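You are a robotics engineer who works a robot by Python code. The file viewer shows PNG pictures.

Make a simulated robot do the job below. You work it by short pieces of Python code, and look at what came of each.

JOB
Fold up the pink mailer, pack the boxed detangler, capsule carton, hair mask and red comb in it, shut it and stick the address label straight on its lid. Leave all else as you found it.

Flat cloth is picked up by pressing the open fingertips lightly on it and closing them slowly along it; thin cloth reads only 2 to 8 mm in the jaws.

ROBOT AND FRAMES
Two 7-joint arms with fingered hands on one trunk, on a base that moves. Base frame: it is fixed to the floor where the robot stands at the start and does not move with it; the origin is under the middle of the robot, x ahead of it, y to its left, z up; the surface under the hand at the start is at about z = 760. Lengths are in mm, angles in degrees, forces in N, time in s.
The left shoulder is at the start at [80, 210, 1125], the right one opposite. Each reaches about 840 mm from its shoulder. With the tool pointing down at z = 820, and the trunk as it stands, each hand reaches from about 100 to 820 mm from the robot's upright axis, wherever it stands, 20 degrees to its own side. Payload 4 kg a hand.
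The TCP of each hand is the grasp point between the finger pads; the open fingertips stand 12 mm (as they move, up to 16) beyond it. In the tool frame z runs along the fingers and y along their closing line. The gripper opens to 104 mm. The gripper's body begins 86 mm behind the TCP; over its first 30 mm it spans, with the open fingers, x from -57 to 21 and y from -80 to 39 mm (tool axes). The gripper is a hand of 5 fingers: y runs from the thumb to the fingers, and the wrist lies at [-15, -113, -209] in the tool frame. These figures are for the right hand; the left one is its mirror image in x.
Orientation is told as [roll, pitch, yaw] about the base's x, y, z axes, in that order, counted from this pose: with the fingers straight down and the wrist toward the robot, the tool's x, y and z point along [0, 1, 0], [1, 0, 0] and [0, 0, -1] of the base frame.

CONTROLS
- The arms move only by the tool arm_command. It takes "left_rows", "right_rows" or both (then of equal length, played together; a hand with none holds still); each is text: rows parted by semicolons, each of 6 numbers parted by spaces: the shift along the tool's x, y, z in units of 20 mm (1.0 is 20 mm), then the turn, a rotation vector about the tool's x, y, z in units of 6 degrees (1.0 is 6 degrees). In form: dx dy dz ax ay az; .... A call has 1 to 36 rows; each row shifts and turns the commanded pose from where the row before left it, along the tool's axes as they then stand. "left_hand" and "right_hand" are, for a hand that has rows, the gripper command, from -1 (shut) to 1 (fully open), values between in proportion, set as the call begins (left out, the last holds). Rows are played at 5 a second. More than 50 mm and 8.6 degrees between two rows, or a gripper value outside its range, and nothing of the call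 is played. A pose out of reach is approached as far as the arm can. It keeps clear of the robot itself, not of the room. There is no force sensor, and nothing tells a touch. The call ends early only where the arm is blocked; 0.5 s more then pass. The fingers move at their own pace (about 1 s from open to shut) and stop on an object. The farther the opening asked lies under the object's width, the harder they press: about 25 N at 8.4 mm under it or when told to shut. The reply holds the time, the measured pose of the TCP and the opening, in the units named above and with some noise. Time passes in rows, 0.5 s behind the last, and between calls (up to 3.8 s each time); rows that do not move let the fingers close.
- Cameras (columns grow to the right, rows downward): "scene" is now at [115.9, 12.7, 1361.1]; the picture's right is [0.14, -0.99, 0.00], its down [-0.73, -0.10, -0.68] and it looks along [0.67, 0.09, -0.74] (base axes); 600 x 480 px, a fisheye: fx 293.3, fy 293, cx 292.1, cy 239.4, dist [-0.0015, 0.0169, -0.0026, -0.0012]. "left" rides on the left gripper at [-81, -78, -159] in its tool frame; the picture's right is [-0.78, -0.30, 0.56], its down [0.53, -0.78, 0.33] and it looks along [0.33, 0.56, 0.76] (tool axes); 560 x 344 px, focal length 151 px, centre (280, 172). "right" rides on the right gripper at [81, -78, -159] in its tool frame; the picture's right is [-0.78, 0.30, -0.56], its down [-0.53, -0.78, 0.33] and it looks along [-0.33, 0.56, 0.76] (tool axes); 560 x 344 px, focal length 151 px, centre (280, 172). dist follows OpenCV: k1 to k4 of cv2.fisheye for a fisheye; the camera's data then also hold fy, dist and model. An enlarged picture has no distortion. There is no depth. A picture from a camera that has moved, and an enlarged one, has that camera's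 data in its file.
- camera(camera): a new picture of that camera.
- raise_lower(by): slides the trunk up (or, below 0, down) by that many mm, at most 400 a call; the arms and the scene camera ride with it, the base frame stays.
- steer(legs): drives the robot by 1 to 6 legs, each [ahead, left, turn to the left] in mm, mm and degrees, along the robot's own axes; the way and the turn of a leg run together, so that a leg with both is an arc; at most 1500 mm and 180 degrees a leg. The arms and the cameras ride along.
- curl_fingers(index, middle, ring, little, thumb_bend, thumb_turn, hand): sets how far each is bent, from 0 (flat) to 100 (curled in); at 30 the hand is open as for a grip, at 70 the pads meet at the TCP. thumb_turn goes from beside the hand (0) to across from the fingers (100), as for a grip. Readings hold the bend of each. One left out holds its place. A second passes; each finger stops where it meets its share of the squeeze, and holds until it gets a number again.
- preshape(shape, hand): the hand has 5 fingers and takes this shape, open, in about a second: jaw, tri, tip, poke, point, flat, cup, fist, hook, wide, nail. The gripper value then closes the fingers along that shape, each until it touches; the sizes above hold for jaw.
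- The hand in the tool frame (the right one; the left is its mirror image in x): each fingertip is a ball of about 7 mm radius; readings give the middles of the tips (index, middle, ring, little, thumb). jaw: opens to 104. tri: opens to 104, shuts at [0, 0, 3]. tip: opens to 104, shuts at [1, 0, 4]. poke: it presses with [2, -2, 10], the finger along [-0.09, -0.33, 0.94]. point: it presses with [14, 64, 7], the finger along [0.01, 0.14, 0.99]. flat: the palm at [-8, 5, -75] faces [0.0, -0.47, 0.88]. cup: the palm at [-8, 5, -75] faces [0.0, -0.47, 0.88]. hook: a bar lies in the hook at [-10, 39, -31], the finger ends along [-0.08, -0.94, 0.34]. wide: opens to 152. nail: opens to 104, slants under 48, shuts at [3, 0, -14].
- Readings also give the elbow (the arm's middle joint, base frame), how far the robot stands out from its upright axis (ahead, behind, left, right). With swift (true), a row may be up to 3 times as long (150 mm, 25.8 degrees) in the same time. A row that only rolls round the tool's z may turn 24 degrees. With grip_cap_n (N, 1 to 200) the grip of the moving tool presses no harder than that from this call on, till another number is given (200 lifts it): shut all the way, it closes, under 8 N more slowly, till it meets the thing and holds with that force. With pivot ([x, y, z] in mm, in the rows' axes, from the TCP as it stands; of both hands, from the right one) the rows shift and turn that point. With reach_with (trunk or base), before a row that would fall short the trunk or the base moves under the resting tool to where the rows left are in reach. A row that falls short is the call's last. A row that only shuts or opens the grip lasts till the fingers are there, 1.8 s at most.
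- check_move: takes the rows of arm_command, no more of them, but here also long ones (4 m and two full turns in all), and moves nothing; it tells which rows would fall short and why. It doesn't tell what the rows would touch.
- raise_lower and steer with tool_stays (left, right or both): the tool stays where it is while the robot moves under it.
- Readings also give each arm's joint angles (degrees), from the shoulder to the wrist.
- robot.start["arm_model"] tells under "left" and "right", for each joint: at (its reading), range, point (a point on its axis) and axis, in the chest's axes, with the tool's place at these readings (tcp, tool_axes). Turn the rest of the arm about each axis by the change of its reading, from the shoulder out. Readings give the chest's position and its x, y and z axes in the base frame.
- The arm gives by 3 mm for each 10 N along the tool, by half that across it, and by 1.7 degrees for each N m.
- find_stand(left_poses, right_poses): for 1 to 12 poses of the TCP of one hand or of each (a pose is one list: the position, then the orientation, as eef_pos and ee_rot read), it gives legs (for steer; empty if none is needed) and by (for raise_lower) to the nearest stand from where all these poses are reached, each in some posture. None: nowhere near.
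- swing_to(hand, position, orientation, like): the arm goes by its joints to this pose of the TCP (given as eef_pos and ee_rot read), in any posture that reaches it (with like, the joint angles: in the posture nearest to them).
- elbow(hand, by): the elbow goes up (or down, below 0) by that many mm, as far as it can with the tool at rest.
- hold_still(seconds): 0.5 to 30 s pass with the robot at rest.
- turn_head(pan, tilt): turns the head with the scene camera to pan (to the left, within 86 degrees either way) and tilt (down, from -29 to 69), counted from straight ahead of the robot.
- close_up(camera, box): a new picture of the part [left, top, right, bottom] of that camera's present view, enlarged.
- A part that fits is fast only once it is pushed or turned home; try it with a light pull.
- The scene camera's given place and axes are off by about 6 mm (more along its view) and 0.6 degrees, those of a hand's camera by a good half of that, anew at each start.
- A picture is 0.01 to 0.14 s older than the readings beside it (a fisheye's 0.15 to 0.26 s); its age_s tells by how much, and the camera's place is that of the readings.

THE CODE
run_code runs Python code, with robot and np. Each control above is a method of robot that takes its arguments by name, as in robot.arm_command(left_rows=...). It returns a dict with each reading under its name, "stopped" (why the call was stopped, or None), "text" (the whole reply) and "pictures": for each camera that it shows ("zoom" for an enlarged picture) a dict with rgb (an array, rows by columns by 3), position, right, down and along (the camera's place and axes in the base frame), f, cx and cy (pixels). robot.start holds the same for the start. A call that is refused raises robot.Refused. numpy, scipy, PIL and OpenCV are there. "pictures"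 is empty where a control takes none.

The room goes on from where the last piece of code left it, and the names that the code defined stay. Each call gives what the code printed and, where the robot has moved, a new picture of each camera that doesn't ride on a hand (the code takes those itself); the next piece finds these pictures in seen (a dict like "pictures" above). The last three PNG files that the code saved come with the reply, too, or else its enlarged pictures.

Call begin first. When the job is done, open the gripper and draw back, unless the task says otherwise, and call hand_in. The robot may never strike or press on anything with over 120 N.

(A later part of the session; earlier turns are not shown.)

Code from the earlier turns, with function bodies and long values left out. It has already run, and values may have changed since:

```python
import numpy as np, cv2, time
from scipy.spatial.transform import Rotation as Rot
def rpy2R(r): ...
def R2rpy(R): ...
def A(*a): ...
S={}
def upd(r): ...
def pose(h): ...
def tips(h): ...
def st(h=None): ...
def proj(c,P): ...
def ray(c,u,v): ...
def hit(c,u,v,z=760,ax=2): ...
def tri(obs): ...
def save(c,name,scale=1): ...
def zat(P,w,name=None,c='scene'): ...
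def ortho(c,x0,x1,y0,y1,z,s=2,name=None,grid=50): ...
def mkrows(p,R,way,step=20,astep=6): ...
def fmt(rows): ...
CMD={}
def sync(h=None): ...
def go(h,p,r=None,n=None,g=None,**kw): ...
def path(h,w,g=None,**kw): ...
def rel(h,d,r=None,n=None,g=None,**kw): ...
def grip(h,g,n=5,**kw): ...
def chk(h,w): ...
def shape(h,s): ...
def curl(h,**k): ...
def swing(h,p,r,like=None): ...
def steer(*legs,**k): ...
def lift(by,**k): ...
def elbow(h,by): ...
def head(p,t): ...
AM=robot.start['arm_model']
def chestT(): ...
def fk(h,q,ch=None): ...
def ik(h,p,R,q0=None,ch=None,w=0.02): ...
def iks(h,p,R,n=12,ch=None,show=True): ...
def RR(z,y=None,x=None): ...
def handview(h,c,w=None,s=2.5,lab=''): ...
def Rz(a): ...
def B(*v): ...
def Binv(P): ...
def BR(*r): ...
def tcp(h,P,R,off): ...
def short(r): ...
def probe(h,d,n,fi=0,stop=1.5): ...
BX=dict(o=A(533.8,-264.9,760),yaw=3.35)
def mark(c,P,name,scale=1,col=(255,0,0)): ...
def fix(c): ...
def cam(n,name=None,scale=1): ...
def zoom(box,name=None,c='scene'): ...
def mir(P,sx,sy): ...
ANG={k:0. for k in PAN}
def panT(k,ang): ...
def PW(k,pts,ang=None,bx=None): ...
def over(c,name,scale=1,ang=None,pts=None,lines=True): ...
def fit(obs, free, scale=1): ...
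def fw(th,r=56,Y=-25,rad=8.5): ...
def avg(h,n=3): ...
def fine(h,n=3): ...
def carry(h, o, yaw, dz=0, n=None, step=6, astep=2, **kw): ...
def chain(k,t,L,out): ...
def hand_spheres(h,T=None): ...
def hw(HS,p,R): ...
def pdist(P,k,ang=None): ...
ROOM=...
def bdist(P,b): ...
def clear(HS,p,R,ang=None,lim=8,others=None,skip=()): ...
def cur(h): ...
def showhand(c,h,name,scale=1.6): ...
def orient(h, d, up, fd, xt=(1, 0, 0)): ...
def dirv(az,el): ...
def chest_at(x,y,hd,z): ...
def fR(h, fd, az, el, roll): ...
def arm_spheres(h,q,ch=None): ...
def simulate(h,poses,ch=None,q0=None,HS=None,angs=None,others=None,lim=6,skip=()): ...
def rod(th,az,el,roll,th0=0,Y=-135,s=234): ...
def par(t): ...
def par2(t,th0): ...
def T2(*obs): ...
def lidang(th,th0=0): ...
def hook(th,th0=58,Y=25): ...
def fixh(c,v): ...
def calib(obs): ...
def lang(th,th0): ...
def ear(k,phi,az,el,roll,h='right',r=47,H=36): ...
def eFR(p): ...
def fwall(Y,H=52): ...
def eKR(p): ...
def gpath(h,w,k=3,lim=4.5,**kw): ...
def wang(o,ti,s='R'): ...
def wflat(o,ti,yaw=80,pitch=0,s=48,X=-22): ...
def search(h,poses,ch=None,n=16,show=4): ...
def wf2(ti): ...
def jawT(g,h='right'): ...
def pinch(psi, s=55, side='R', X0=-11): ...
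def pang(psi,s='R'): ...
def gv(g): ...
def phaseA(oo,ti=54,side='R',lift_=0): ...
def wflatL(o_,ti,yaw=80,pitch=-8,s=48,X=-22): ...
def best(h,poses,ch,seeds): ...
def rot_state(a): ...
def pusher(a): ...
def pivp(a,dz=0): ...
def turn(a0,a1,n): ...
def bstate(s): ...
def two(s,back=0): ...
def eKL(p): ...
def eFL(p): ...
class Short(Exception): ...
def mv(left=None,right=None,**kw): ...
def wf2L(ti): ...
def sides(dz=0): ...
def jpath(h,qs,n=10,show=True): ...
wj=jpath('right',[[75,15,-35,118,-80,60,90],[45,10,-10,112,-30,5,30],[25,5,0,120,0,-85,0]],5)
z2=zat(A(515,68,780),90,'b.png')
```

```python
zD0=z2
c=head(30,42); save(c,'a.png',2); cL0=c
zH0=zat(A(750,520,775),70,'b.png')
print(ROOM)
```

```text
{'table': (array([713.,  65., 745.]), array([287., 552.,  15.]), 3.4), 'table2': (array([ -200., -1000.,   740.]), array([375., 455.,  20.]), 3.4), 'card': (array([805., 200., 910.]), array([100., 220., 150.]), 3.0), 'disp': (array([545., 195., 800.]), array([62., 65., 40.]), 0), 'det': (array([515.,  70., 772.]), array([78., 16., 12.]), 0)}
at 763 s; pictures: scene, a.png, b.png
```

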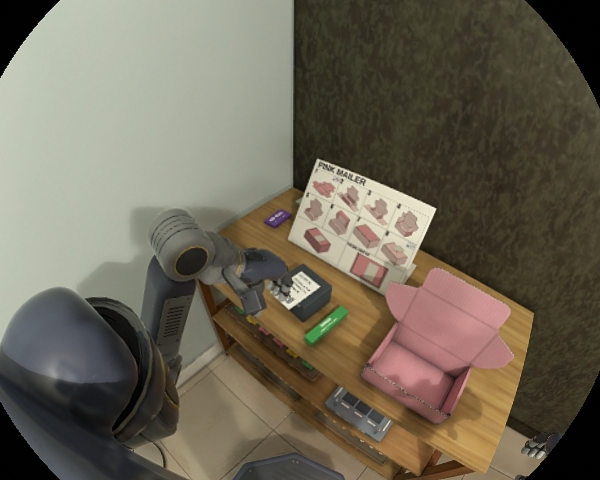

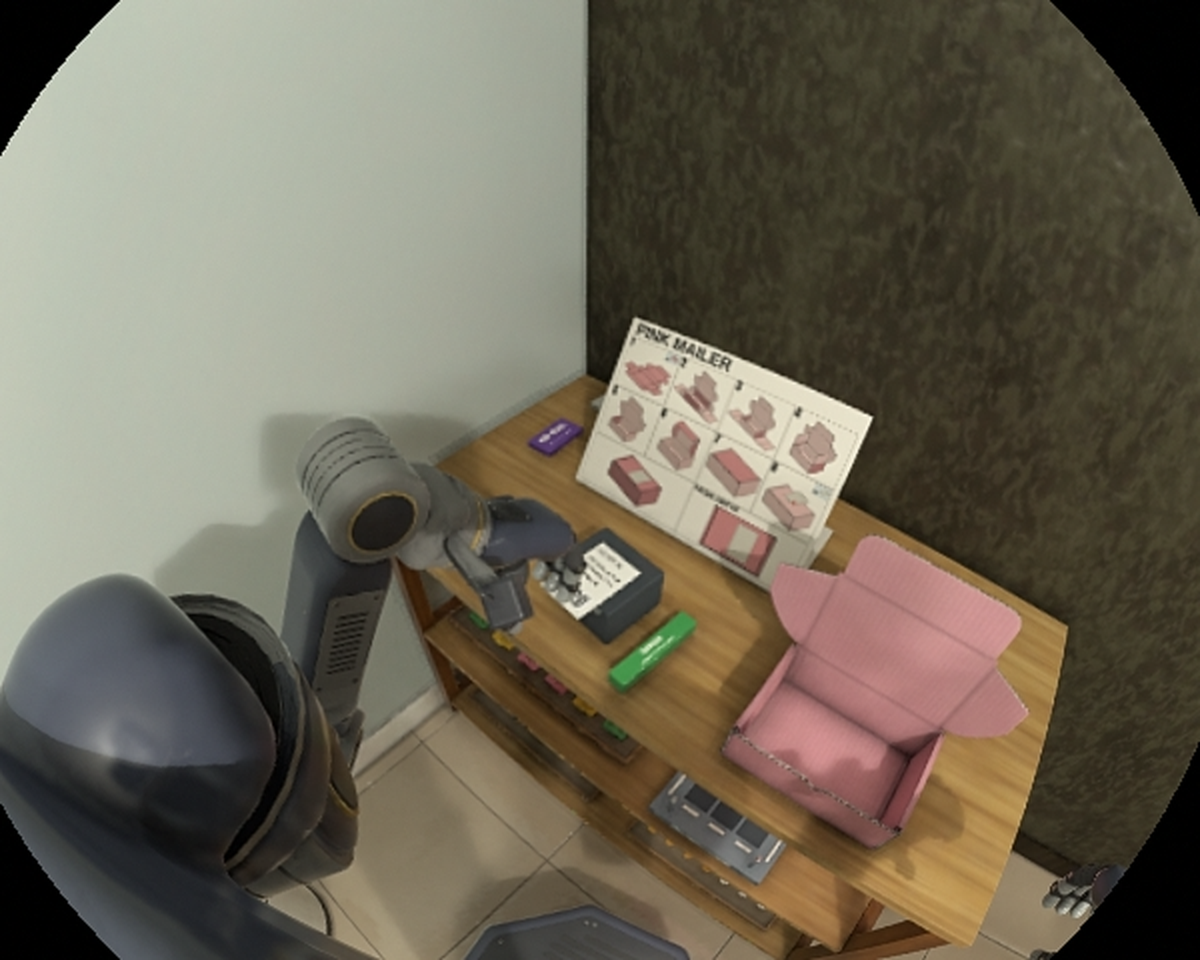

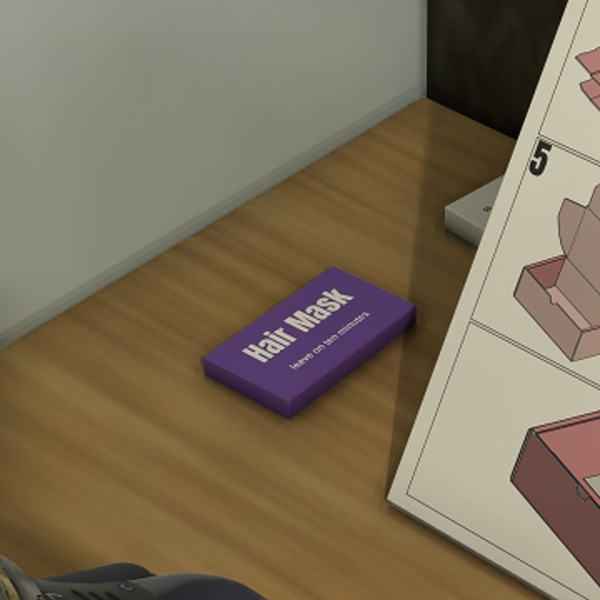

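```python
for uv in [(445,700),(360,760),(420,725)]: print('skirting floor',hit(cL0,uv[0]/2,uv[1]/2+4,0).round())
for uv in [(425,97),(0,348),(200,230)]: print('table left edge',hit(zH0,*uv,760).round())
for uv in [(205,375),(290,418),(416,322)]: print('mask bottom',hit(zH0,*uv,760).round(1))
for z in (772,775,778):
  print(z,[hit(zH0,*uv,z).round(1)[:2] for uv in [(202,360),(290,402),(417,306),(332,266)]])
print('card fl',hit(zH0,388,500,762).round(),'carton',hit(zH0,445,227,760).round(),hit(zH0,475,245,760).round())
print(S['stands out'] if 'stands out' in S else [k for k in S])
```

```text
skirting floor [368. 593.   0.]
skirting floor [ 78. 598.   0.]
skirting floor [269. 578.   0.]
table left edge [952. 638. 760.]
table left edge [631. 621. 760.]
table left edge [771. 628. 760.]
mask bottom [690.3 531.2 760. ]
mask bottom [697.8 476.5 760. ]
mask bottom [795.8 487.8 760. ]
772 [array([687.8, 529.3]), array([696.5, 474.5]), array([794.5, 485.8]), array([787.4, 541.5])]
775 [array([685.4, 526.3]), array([694.1, 471.7]), array([791.6, 482.9]), array([784.6, 538.4])]
778 [array([683.1, 523.3]), array([691.8, 468.9]), array([788.8, 480.1]), array([781.8, 535.3])]
card fl [688. 398. 762.] carton [867. 537. 760.] [866. 514. 760.]
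[426.0, 270.0, 425.0, 394.0]
at 763 s; pictures: none, as the robot has not moved
```

```python
def drive(x,y,hd=None):
    b=A(S['robot x, y, heading']);d=Rz(-b[2])@A(x-b[0],y-b[1],0)
    steer([d[0],d[1],0])
    if hd is not None and abs(hd-S['robot x, y, heading'][2])>0.7: steer([0,0,hd-S['robot x, y, heading'][2]])
ROOM['wallL']=(A(400,610+100,1000),A(900,100,1000),3.4)
drive(55,100)
c=head(15,45); save(c,'a.png',2)
```

```text
left [346.0, 422.3, 1020.2] [0.1, -0.2, -0.7] gap 40.3 q [61.0, 34.9, -43.0, 136.3, 46.9, -115.2, 6.8] elb [107.6, 484.0, 960.8]
right [405.8, -143.3, 966.7] [0.2, -0.4, 6.3] gap 38.5 q [58.1, 2.2, -2.0, 144.1, 30.3, -115.7, -26.8] elb [178.5, -74.7, 916.2]
t 765.8 stopped None base [57.8, 104.4, 14.9] chest [58.1, 105.6, 1215.5]
at 767 s; pictures: scene, a.png
```

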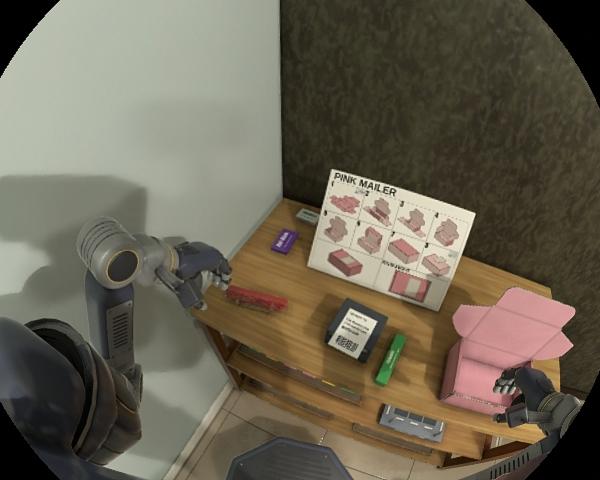

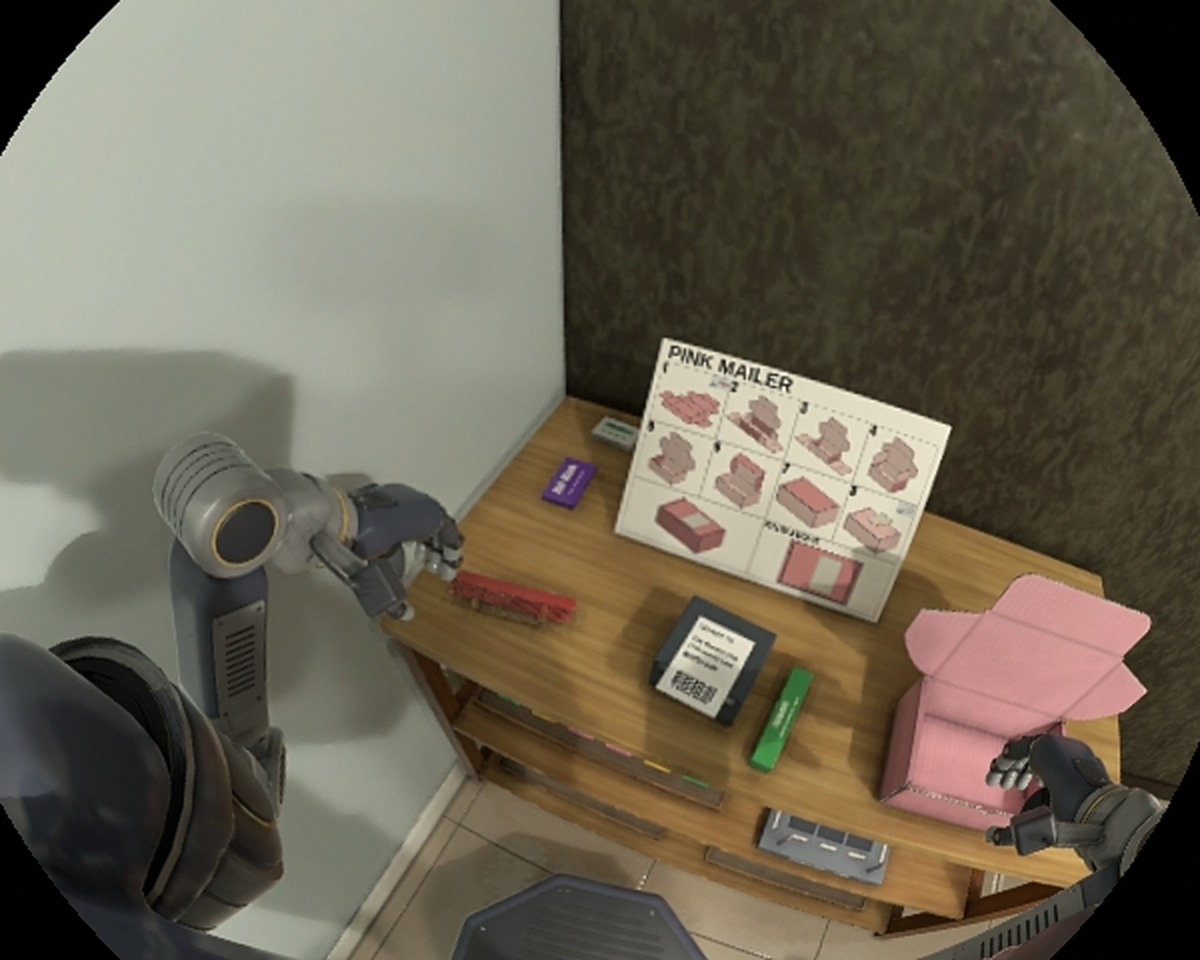

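```python
cL1=c
zC1=zat(A(505,480,780),85,'a.png')
zH1=zat(A(820,490,775),75,'b.png')
zD1=zat(A(520,140,800),110,'c.png')
```

```text
at 767 s; pictures: a.png, b.png, c.png
```

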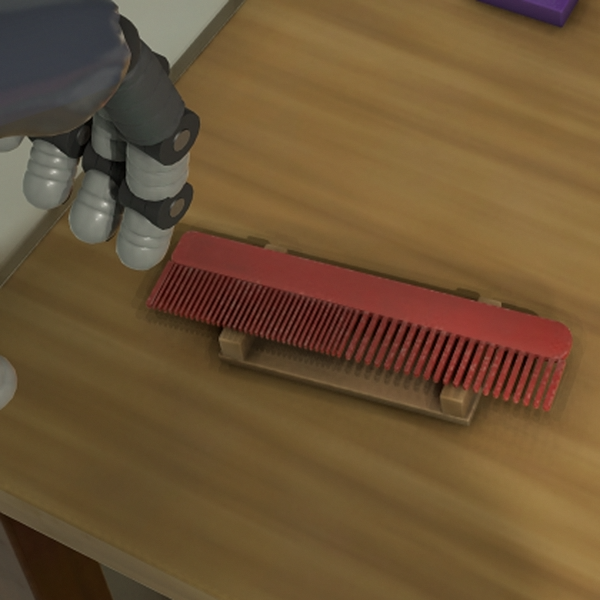

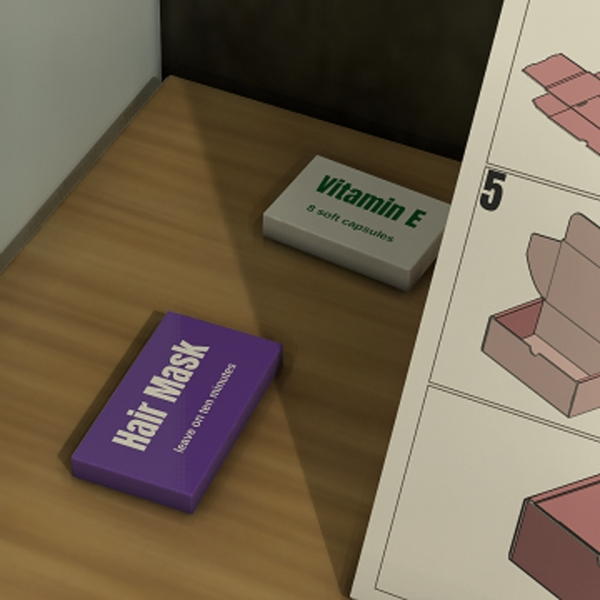

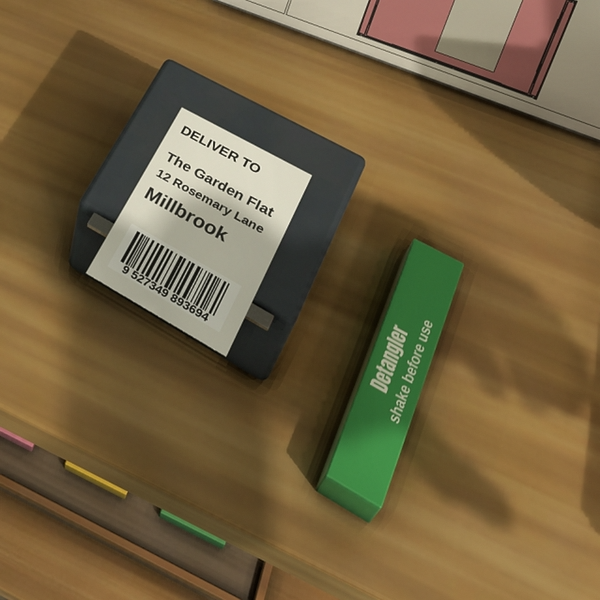

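```python
print('det')
for a,b in [((352,152),(415,239)),((407,153),(464,262)),((255,430),(318,484)),((317,433),(381,509))]:
    print(tri([(zD0,*a),(zD1,*b)]))
print('det bottom',hit(zD0,333,452,760).round(1),hit(zD1,372,522,760).round(1))
print('label')
for a,b in [((171,135),(312,175)),((67,366),(226,357)),((11,127),(181,107))]:
    print(tri([(zD0,*a),(zD1,*b)]))
print('mask')
for a,b in [((202,360),(71,458)),((290,402),(194,497)),((417,306),(283,343)),((332,266),(165,311))]:
    print(tri([(zH0,*a),(zH1,*b)]))
print('mask bottom',[hit(zH1,*uv,760).round(1) for uv in [(72,474),(193,513),(281,359)]])
print('carton',tri([(zH0,445,207),(zH1,263,212)]),[hit(zH1,*uv,760).round(1) for uv in [(263,233),(408,291)]])
for z in (775,778,781): print(z,[hit(zH1,*uv,z).round(1)[:2] for uv in [(263,212),(411,269),(317,155)]])
print('rest base',[hit(zC1,*uv,760).round(1) for uv in [(220,361),(470,426)]])
for z in (775,780,785): print(z,[hit(zC1,*uv,z).round(1)[:2] for uv in [(146,304),(550,412),(575,325),(183,228)]])
print('card',hit(zH1,350,597,762).round(), tri([(cL0,636/2,319/2),(cL1,664/2,339/2)]),tri([(cL0,872/2,417/2),(cL1,951/2,427/2)]))
```

```text
det
(array([580.2,  74. , 788.6]), array([0.1, 0.1]))
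(array([580.8,  47.1, 787.2]), array([0.1, 0.1]))
(array([436.3,  82.5, 783.4]), array([2.8, 2.8]))
(array([436.1,  53.5, 787.4]), array([0.3, 0.3]))
det bottom [438.8  55.4 760. ] [439.   51.7 760. ]
label
(array([556.9, 136.8, 839.9]), array([0., 0.]))
(array([443.9, 143.7, 838.7]), array([0., 0.]))
(array([561.3, 212.7, 839.8]), array([0., 0.]))
mask
(array([687.7, 527.7, 774.4]), array([1.4, 1.4]))
(array([694.7, 471.9, 775.1]), array([0.5, 0.5]))
(array([794. , 484.6, 773.8]), array([0.9, 0.9]))
(array([787.6, 541.2, 772.6]), array([0.5, 0.5]))
mask bottom [array([693. , 530.7, 760. ]), array([699.2, 474.9, 760. ]), array([798.5, 487.4, 760. ])]
carton (array([864.1, 533.7, 776.8]), array([1., 1.])) [array([869.5, 536.1, 760. ]), array([867. , 458.3, 760. ])]
775 [array([867.4, 535.1]), array([865.8, 457.1]), array([917.3, 533.1])]
778 [array([864.3, 533.4]), array([862.7, 455.8]), array([913.9, 531.4])]
781 [array([861.2, 531.7]), array([859.6, 454.4]), array([910.6, 529.7])]
rest base [array([466.4, 504.4, 760. ]), array([492.3, 397.5, 760. ])]
775 [array([466.6, 540.6]), array([506.3, 367.8]), array([546.5, 379.5]), array([505.1, 551.5])]
780 [array([464.3, 537.8]), array([503.7, 366.2]), array([543.6, 377.8]), array([502.5, 548.6])]
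785 [array([462.1, 534.9]), array([501.2, 364.6]), array([540.8, 376.1]), array([500. , 545.7])]
card [690. 396. 762.] (array([ 837.3,  404.9, 1023.9]), array([1., 1.])) (array([ 859.3,  -12. , 1029.6]), array([0.1, 0.1]))
at 767 s; pictures: none, as the robot has not moved
```

```python
print([hit(zD0,*uv,760).round(1) for uv in [(208,370),(287,177)]],[hit(zD1,*uv,760).round(1) for uv in [(263,380),(71,270)]])
print(tri([(zD0,238,93),(zD1,365,158)]),[hit(zD1,*uv,837).round(1) for uv in [(168,58),(365,158),(80,205),(291,318)]])
def bdist(P,b):
    M=b[2] if np.size(b[2])==9 else Rz(b[2])
    q=np.abs((P-b[0])@M)-b[1];return np.linalg.norm(np.maximum(q,0),axis=1)+np.minimum(q.max(1),0)
c0,c1,c2=A(690,397,762),A(837,405,1024),A(714,-20,762)
u=(c1-c0);Lu=np.linalg.norm(u);u/=Lu;v=c2-c0;v-=u*(v@u);Lv=np.linalg.norm(v);v/=Lv
ROOM['card']=(c0+u*Lu/2+v*Lv/2,A(Lu/2,Lv/2,3),np.c_[u,v,np.cross(u,v)])
ROOM['cardB']=(A(880,195,860),A(45,212,100),3.2)
q=A(S['left_joint angles']);P=fk('left',q)[2];print(P.round(0),np.linalg.norm(P[3]-P[1]),np.linalg.norm(P[5]-P[3]))
print(AM['left']['range'],BX,{k:round(v) for k,v in ANG.items()})
```

```text
[array([478. , 124.4, 760. ]), array([583.2, 116.6, 760. ])] [array([478.2, 121.2, 760. ]), array([482.6, 236.1, 760. ])]
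(array([583.1, 114.8, 836.4]), array([0.1, 0.1])) [array([589.7, 231.4, 837. ]), array([582.8, 114.9, 837. ]), array([481.6, 237.6, 837. ]), array([478.5, 122.4, 837. ])]
[[  79.  326. 1286.]
 [  79.  326. 1216.]
 [  92.  376. 1142.]
 [ 106.  485.  961.]
 [ 136.  460. 1051.]
 [ 229.  436. 1231.]
 [ 271.  435. 1176.]] 300.6565495764221 300.73538430817104
[[-107.0, 107.0], [-66.0, 124.0], [-147.0, 147.0], [2.0, 147.0], [-164.0, 164.0], [-115.0, 115.0], [-172.0, 172.0]] {'o': array([ 538., -205.,  760.]), 'yaw': np.float64(3.3999999999999986)} {'base': 0, 'F': 88, 'K': 85, 'lid': 0, 'T': 1, 'eFL': 90, 'eKL': 90, 'oL': 90, 'tL': 90, 'iL': 90, 'wL': -1, 'eFR': 90, 'eKR': 90, 'oR': 90, 'tR': 90, 'iR': 90, 'wR': 7}
at 767 s; pictures: none, as the robot has not moved
```

```python
ROOM['disp']=(A(533,177,799),A(53.5,58,39),-3)
ROOM['det']=(A(508.5,64.5,773.5),A(72,14,13.5),-3.2)
def tilt(R,axis,deg): return Rot.from_rotvec(A(axis)/np.linalg.norm(axis)*np.radians(deg)).as_matrix()@R
for h,yaw in(('right',86.8),('left',-93.2)):
  for g in (48,40,28):
    HS=hand_spheres(h,jawT(g,h))
    R=rpy2R((0,0,yaw)); print(h,g,clear(HS,A(500,65,778),R,None,25,skip=('det','table')))
HS=hand_spheres('right',jawT(40,'right'))
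for X in (0,10,20,30):
  for pt in (0,-10):
    print(X,pt,clear(HS,B(X,0,20),BR(0,pt,0),None,12,skip=('base','table')))
o=search('right',[(A(500,65,900),(0,0,86.8)),(A(500,65,778),(0,0,86.8))])
simulate('right',[CMD['right'],(A(450,-50,930),(0,0,45)),(A(500,65,900),(0,0,86.8)),(A(500,65,778),(0,0,86.8)),(A(500,65,900),(0,0,86.8)),(A(500,-80,920),(0,0,45)),(B(0,0,140),BR(0,0,0)),(B(10,0,20),BR(0,0,0))],q0=A(S['right_joint angles']),HS=HS,lim=20)
```

```text
right 48 ['disp-mid0 -2', 'disp-ring0 4', 'disp-lit0 8', 'disp-idx0 8']
right 40 ['disp-mid0 1', 'disp-ring0 4', 'disp-idx0 9', 'disp-lit0 10']
right 28 ['disp-mid0 4', 'disp-ring0 8', 'disp-idx0 12', 'disp-lit0 13']
left 48 ['disp-thumb0 5']
left 40 ['disp-thumb0 7']
left 28 ['disp-thumb0 10']
0 0 []
0 -10 []
10 0 ['K-mid0 11']
10 -10 []
20 0 ['K-mid0 1', 'K-ring0 5', 'K-idx0 9', 'K-lit0 12', 'lid-mid0 10']
20 -10 ['K-mid0 8']
30 0 ['K-mid0 -9', 'K-ring0 -5', 'K-idx0 -0', 'K-lit0 2', 'lid-mid0 -0', 'lid-ring0 4', 'lid-lit0 6', 'lid-idx0 6']
30 -10 ['K-mid0 -2', 'K-ring1 2', 'K-idx1 5', 'K-lit1 8', 'lid-mid0 6', 'lid-ring0 10', 'lid-lit0 12']
  mg 30 [62, 81, -106, 103, -79, 45, 140] elb [ 375. -310. 1175.] [ 370. -289. 1104.]
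  mg 8 [28, 22, -24, 103, 47, -107, -57] elb [ 275. -110.  930.] [220. -98. 917.]
  mg 8 [28, 22, -23, 103, 47, -107, -57] elb [ 275. -109.  930.] [220. -98. 917.]
  mg 8 [26, 21, -21, 103, 46, -107, -58] elb [ 274. -105.  929.] [220. -95. 917.]
0 e4 mg2 [49, 0, 6, 145, 29, -113, -27] elb [170. -67. 915.] wr [ 291. -169. 1171.] [] []
1 e0 mg4 [38, 5, -6, 130, 35, -111, -42] elb [189. -83. 915.] wr [ 380. -141. 1139.] [] []
2 e0 mg7 [23, 21, -17, 103, 45, -108, -59] elb [274. -98. 928.] wr [ 509.  -49. 1109.] [] []
3 e0 mg24 [24, 10, -17, 90, 39, -91, -75] elb [219. -91. 917.] wr [509. -49. 987.] ['table-midT 4', 'table-idxT 5', 'table-thumbT 6', 'table-ringT 8', 'disp-mid0 1', 'disp-ring0 4', 'disp-idx0 9', 'disp-lit0 10', 'det-thumbT 6', 'det-idxT 6', 'det-midT 6', 'det-ringT 7', 'det-litT 7'] []
4 e0 mg7 [22, 21, -16, 103, 45, -108, -59] elb [273. -97. 928.] wr [ 509.  -49. 1109.] [] []
5 e0 mg6 [37, 13, -2, 118, 36, -109, -47] elb [229. -98. 918.] wr [ 430. -171. 1129.] [] []
6 e0 mg21 [42, 13, 4, 112, 19, -94, -29] elb [ 230. -101.  919.] wr [ 426. -227. 1109.] [] []
7 e0 mg45 [42, 3, 4, 97, 21, -70, -36] elb [185. -78. 915.] wr [ 436. -226.  989.] ['base-midT 4', 'base-idxT 4', 'base-thumbT 5', 'base-ringT 8', 'K-mid0 11', 'K-ring0 15', 'K-idx0 19', 'lid-mid0 20', 'table-midT 6', 'table-idxT 7', 'table-thumbT 8', 'table-ringT 10'] []
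at 767 s; pictures: none, as the robot has not moved
```

```python
Rd=rpy2R((0,-8,86.8))
print(clear(hand_spheres('right',jawT(44,'right')),A(503,64,779),Rd,None,15))
w=[(A(450,-60,940),(0,-4,45)),(A(503,62,890),Rd),(A(503,64,825),Rd)]
chk('right',w)
path('right',w,g=gv(46),step=30); fine('right')
head(0,55)
z=zat(A(505,64,800),100,'a.png'); mark(z,tips('right'),'a.png')
cr=cam('right','b.png',2)
print(tips('right').round(1))
```

```text
['table-thumbT 3', 'table-midT 9', 'table-idxT 10', 'table-ringT 13', 'disp-mid0 5', 'disp-ring0 11', 'disp-idx0 14', 'det-idxT 8', 'det-midT 8', 'det-thumbT 8', 'det-ringT 8', 'det-litT 8']
every row is in reach
right fingertips at the last pose, as now bent (base frame): [[499.0, 91.0, 825.0], [516.0, 90.0, 825.0], [532.0, 90.0, 829.0], [548.0, 88.0, 841.0], [502.0, 36.0, 818.0]]
right [500.6, 64.5, 825.4] [0.1, -8.1, 86.7] err [-2.4  0.5  0.4] aerr [ 0.1  0.1 -0.1] gap 43.5
right [504.4, 64.5, 826.7] [0.1, -8.0, 86.6] err [1.4 0.5 1.7] aerr [ 0.   0.1 -0.2] gap 43.5
[[499.9  94.8 827. ]
 [517.8  94.  826.9]
 [533.8  93.7 830.2]
 [548.8  92.4 842.3]
 [502.8  34.7 819.1]]
at 774 s; pictures: scene, a.png, b.png
```

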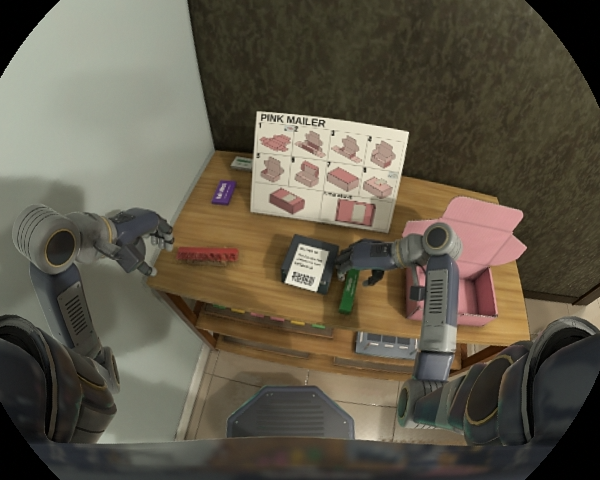

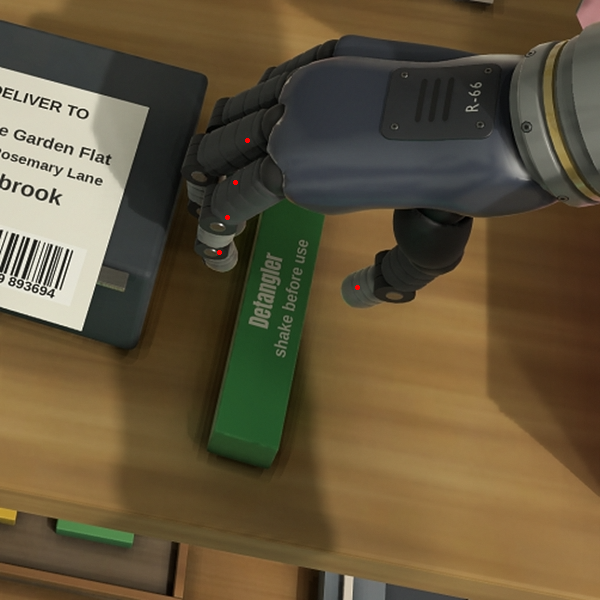

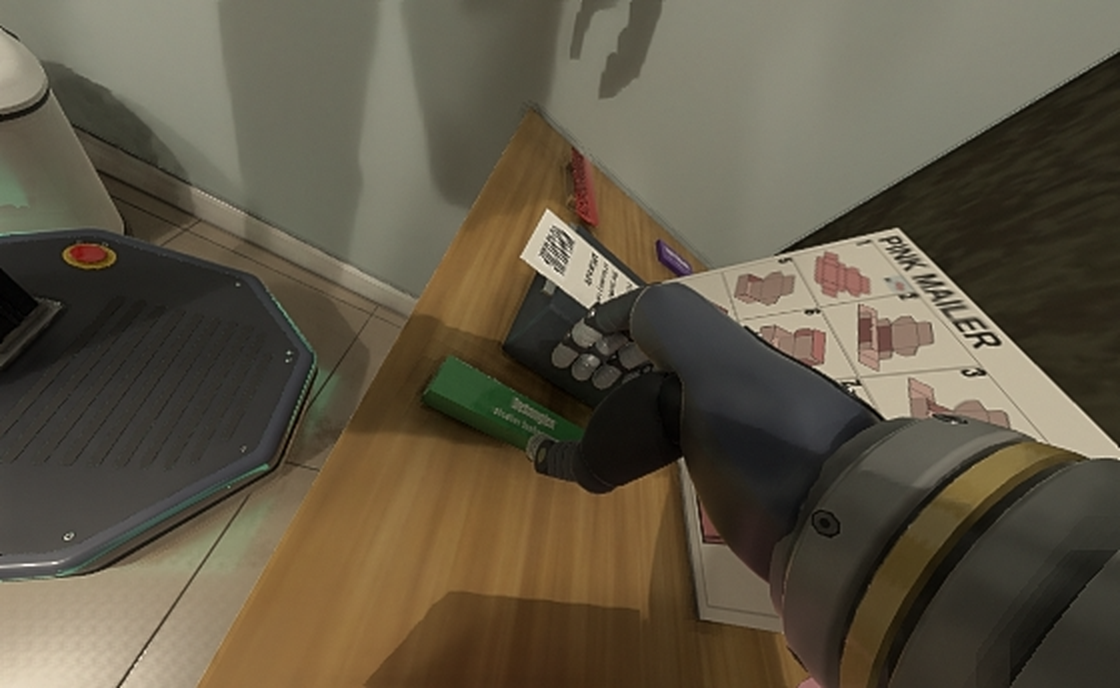

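```python
go('right',A(502,62.5,778.5),Rd,step=10)
print(tips('right').round(1))
zat(A(505,64,800),100,'a.png')
grip('right',-1,n=7,grip_cap_n=12)
zat(A(505,64,800),100,'b.png')
rel('right',(0,-4,30),step=8); rel('right',(0,-20,70),step=20)
zat(pose('right')[0],130,'c.png');
```

```text
right [504.1, 62.3, 780.1] [0.3, -8.1, 86.7] err [ 2.1 -0.2  1.6] aerr [ 0.1  0.3 -0.1] gap 43.5
[[499.7  92.5 781. ]
 [517.6  91.8 780.8]
 [533.6  91.5 784. ]
 [548.7  90.1 796.1]
 [502.8  32.4 772.9]]
right [504.1, 62.1, 780.2] [0.2, -8.1, 86.7] err [ 2.1 -0.4  1.7] aerr [ 0.1  0.2 -0.1] gap 22.2
right [503.1, 57.9, 808.6] [0.1, -8.0, 86.5] err [ 1.1 -0.6  0.1] aerr [ 0.   0.1 -0.3] gap 22.3
right [504.1, 39.6, 880.5] [0.0, -8.1, 87.1] err [2.1 1.1 2. ] aerr [ 0.1 -0.   0.3] gap 19.8
at 781 s; pictures: scene, a.png, b.png, c.png
```

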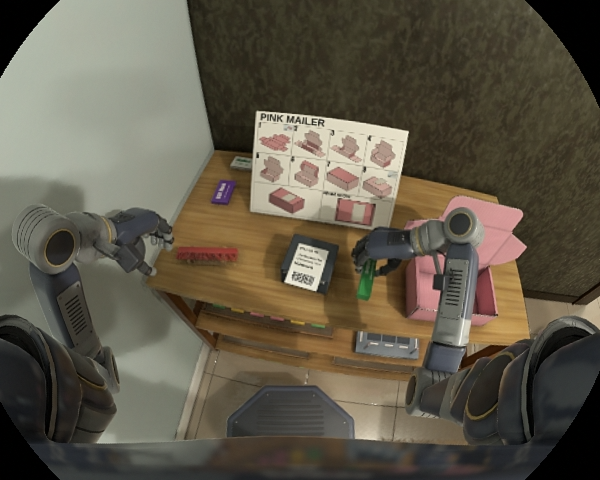

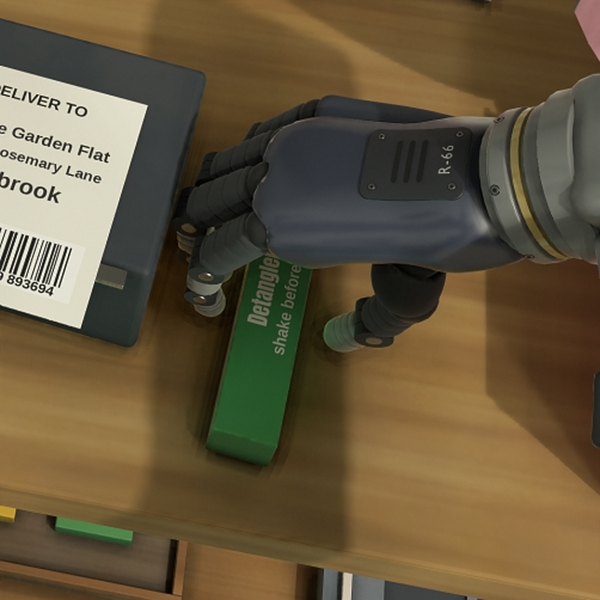

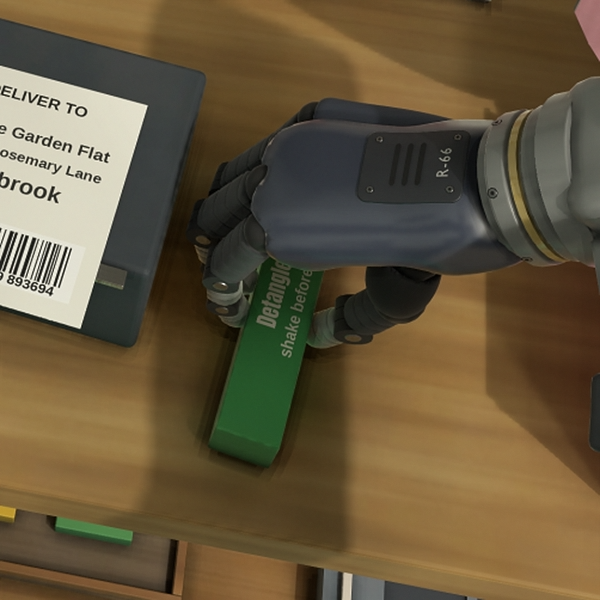

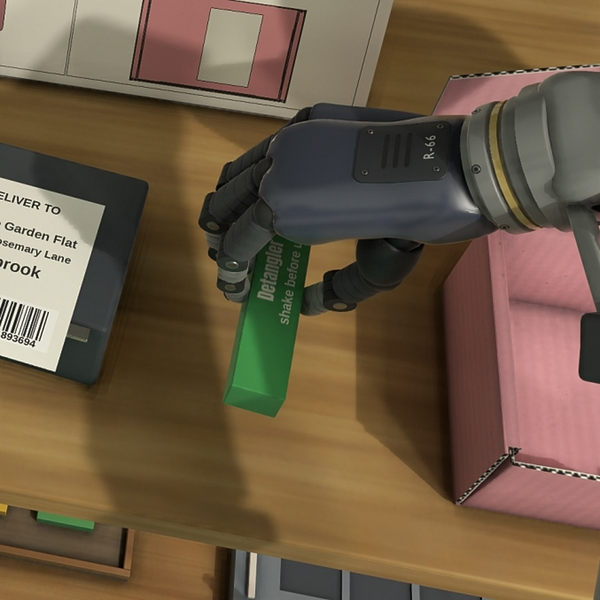

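```python
zoom([190,130,370,310],'a.png','right'); avg('right',2); print(S['right_finger_gap'],S['right_fingertips'],S['right_bend'])
```

```text
19.8 [[6.2, 16.9, 4.8], [-11.0, 16.5, 4.4], [-27.2, 18.6, 0.9], [-42.5, 12.3, -11.9], [-0.5, -20.7, 3.3]] [62.0, 62.0, 62.0, 67.0, 60.0, 100.0]
at 782 s; pictures: scene, a.png
```

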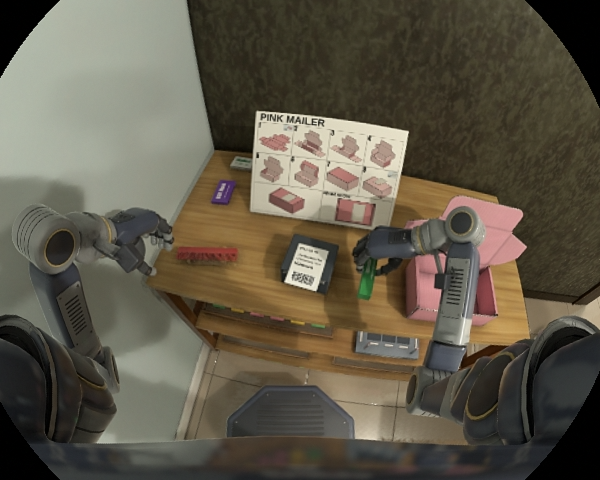

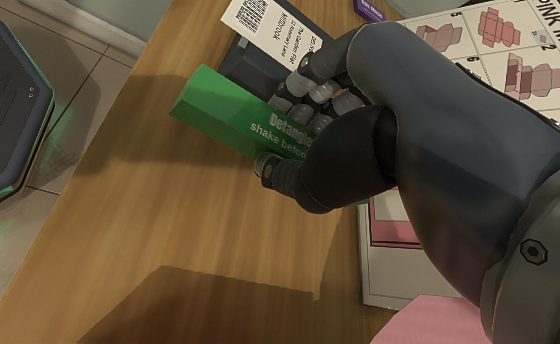

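```python
go('right',A(502,28,800),Rd,step=15); go('right',A(502,28,782),Rd,step=6)
grip('right',gv(52),n=4)
go('right',A(502,29,776),rpy2R((0,0,86.8)),n=3)
z=zat(A(505,30,790),100,'a.png'); print(tips('right').round(1))
ortho(z,420,600,-40,100,787,s=4,name='b.png',grid=20);
```

```text
right [504.7, 28.3, 800.1] [0.1, -8.1, 87.1] err [2.7 0.3 0.1] aerr [0.1 0.1 0.3] gap 19.9
right [504.7, 27.2, 782.7] [0.0, -8.1, 87.2] err [ 2.7 -0.8  0.7] aerr [ 0.1 -0.   0.4] gap 19.9
right [504.7, 27.3, 782.9] [0.0, -8.2, 87.1] err [ 2.7 -0.7  0.9] aerr [ 0.2 -0.   0.3] gap 51.8
right [505.7, 29.2, 777.0] [0.0, -0.1, 87.1] err [3.7 0.2 1. ] aerr [ 0.1 -0.   0.3] gap 51.8
[[501.6  62.3 771.9]
 [518.6  61.6 773.3]
 [535.2  62.3 777.6]
 [550.7  62.8 789.5]
 [503.3  -4.4 774.4]]
at 787 s; pictures: scene, a.png, b.png
```

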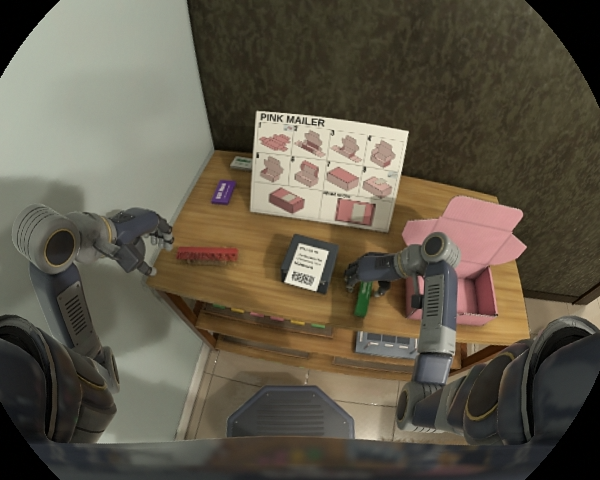

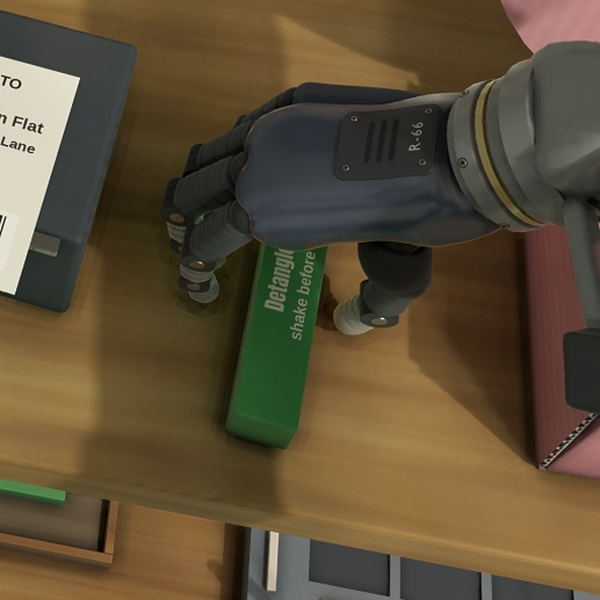

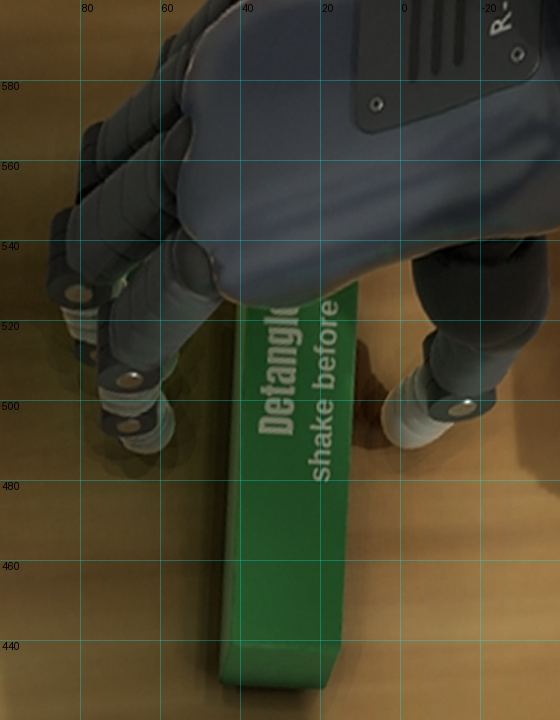

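```python
rel('right',(0,-3,-1),n=2)
grip('right',-1,n=7,grip_cap_n=12); print(S['right_fingertips'])
rel('right',(0,0,30),step=8); rel('right',(0,0,80),step=20)
zat(pose('right')[0],130,'c.png');zoom([190,130,370,310],'a.png','right');
```

```text
right [505.4, 25.9, 777.2] [0.1, -0.1, 87.1] err [ 3.4 -0.1  2.2] aerr [0.1 0.1 0.3] gap 51.8
right [505.6, 25.9, 777.1] [0.1, -0.1, 87.1] err [ 3.6 -0.1  2.1] aerr [0.1 0.1 0.3] gap 22.5
[[6.2, 18.2, 4.1], [-10.8, 17.7, 4.3], [-28.0, 16.8, -0.6], [-42.2, 14.6, -12.4], [0.6, -19.9, 3.0]]
right [505.7, 25.6, 806.4] [0.1, -0.1, 87.1] err [ 3.7 -0.4  1.4] aerr [0.1 0.1 0.3] gap 22.5
right [505.8, 27.3, 885.7] [0.1, -0.1, 87.1] err [3.8 1.3 0.7] aerr [0.1 0.1 0.3] gap 22.3
at 794 s; pictures: scene, c.png, a.png
```

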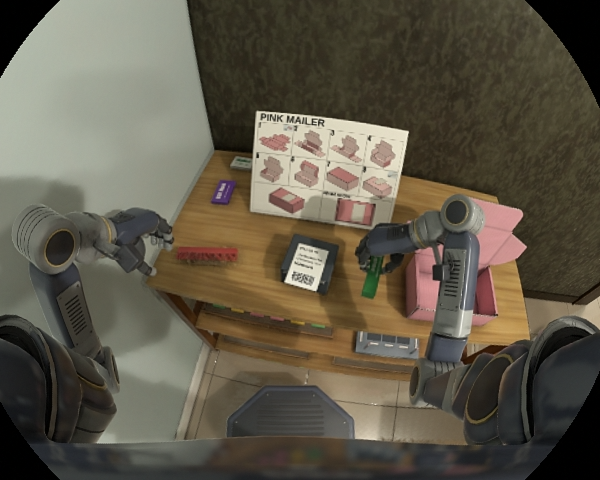

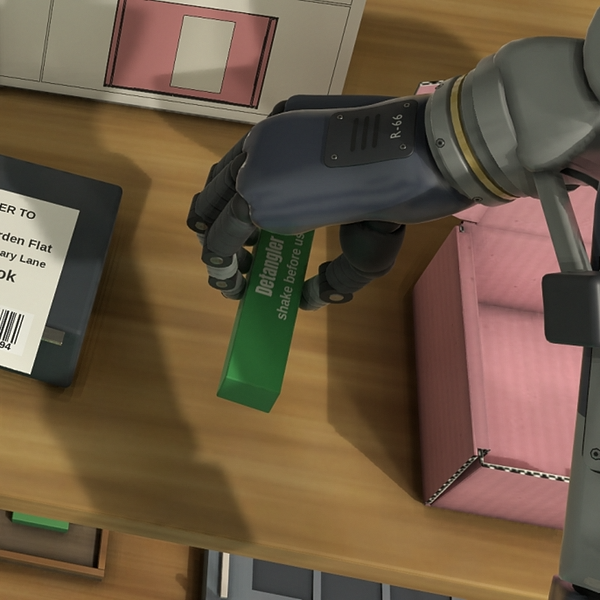

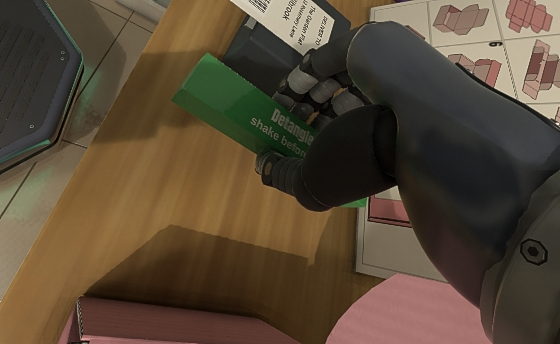

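```python
w=[(A(495,-20,905),(0,0,75)),(A(490,-120,905),(0,0,35)),(B(5,4,125),BR(0,0,0))]
chk('right',w); path('right',w,step=20); fine('right')
head(-35,55)
z=zat(B(0,0,60),170,'a.png'); over(z,'a.png',pts=tips('right'))
cam('right','b.png',2);
```

```text
every row is in reach
right fingertips at the last pose, as now bent (base frame): [[563.0, -194.0, 882.0], [564.0, -211.0, 882.0], [564.0, -227.0, 886.0], [563.0, -242.0, 898.0], [526.0, -202.0, 883.0]]
right [544.6, -201.3, 887.1] [-0.3, -0.2, 3.7] err [ 1.8 -0.6  2.1] aerr [-0.3 -0.2  0.3] gap 21.5
right [543.0, -201.2, 882.8] [0.1, 0.0, 3.5] err [ 0.2 -0.5 -2.2] aerr [0.1 0.  0.1] gap 21.5
at 801 s; pictures: scene, a.png, b.png
```

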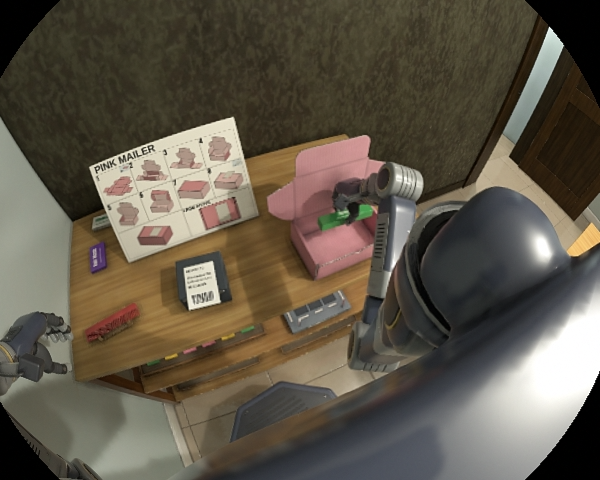

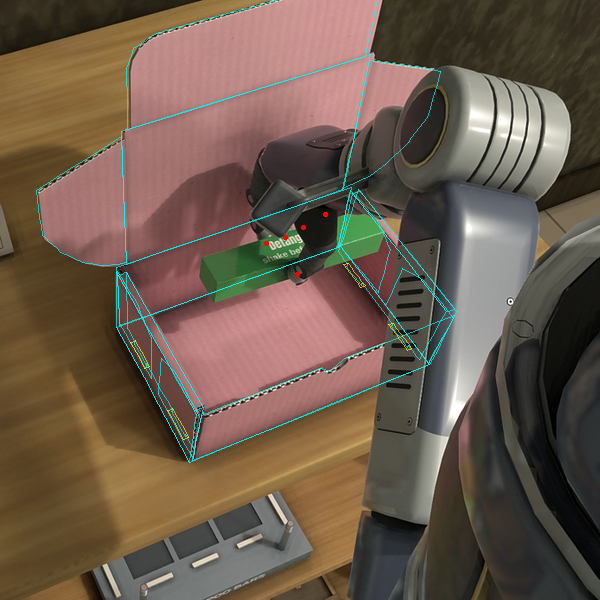

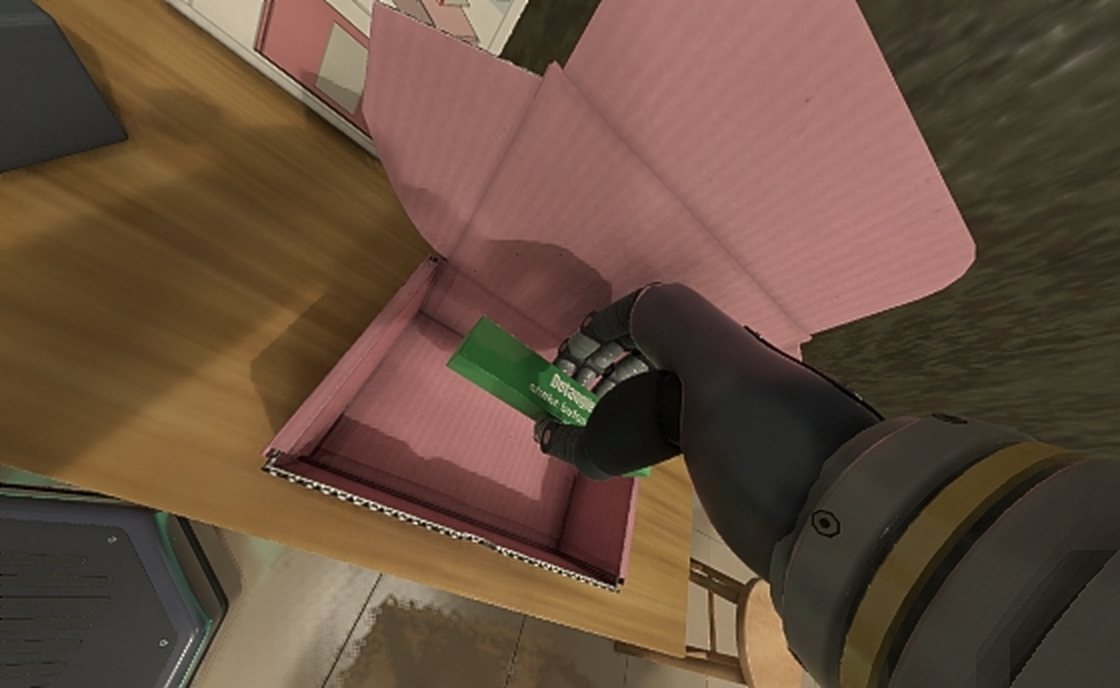

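```python
path('right',[(B(12,4,70),BR(0,0,0)),(B(14,4,30),BR(0,0,0))],step=12)
go('right',B(14,4,20),BR(0,0,0),step=5)
grip('right',gv(40),n=4)
go('right',B(10,4,110),BR(0,0,0),step=15)
z=zat(B(0,0,60),170,'a.png'); cam('right','b.png',2)
HS=hand_spheres('right',jawT(0,'right'))
for X in(-25,0,27):
  for pt in (0,-10,-20): print(X,pt,clear(HS,B(X,11,17),BR(0,pt,0),None,12,skip=('base','table','det')))
```

```text
right [551.5, -200.7, 788.2] [0.2, 0.0, 3.7] err [-0.2 -0.5 -1.8] aerr [0.2 0.  0.3] gap 21.7
right [553.9, -201.3, 779.0] [0.1, -0.1, 3.7] err [ 2.2 -1.1 -1. ] aerr [ 0.1 -0.1  0.3] gap 21.8
right [554.0, -201.5, 777.0] [0.2, 0.0, 3.5] err [ 2.3 -1.3 -3. ] aerr [0.2 0.  0.1] gap 39.6
right [549.6, -201.6, 867.4] [0.2, 0.0, 3.5] err [ 1.9 -1.2 -2.6] aerr [0.2 0.  0.1] gap 39.1
-25 0 ['F-thumb0 10']
-25 -10 ['F-thumb0 -2']
-25 -20 ['F-thumb0 -14', 'F-palm 11']
0 0 []
0 -10 []
0 -20 ['F-thumb0 7']
27 0 ['K-mid0 6', 'K-ring0 9', 'lid-mid0 9']
27 -10 []
27 -20 []
at 808 s; pictures: scene, a.png, b.png
```

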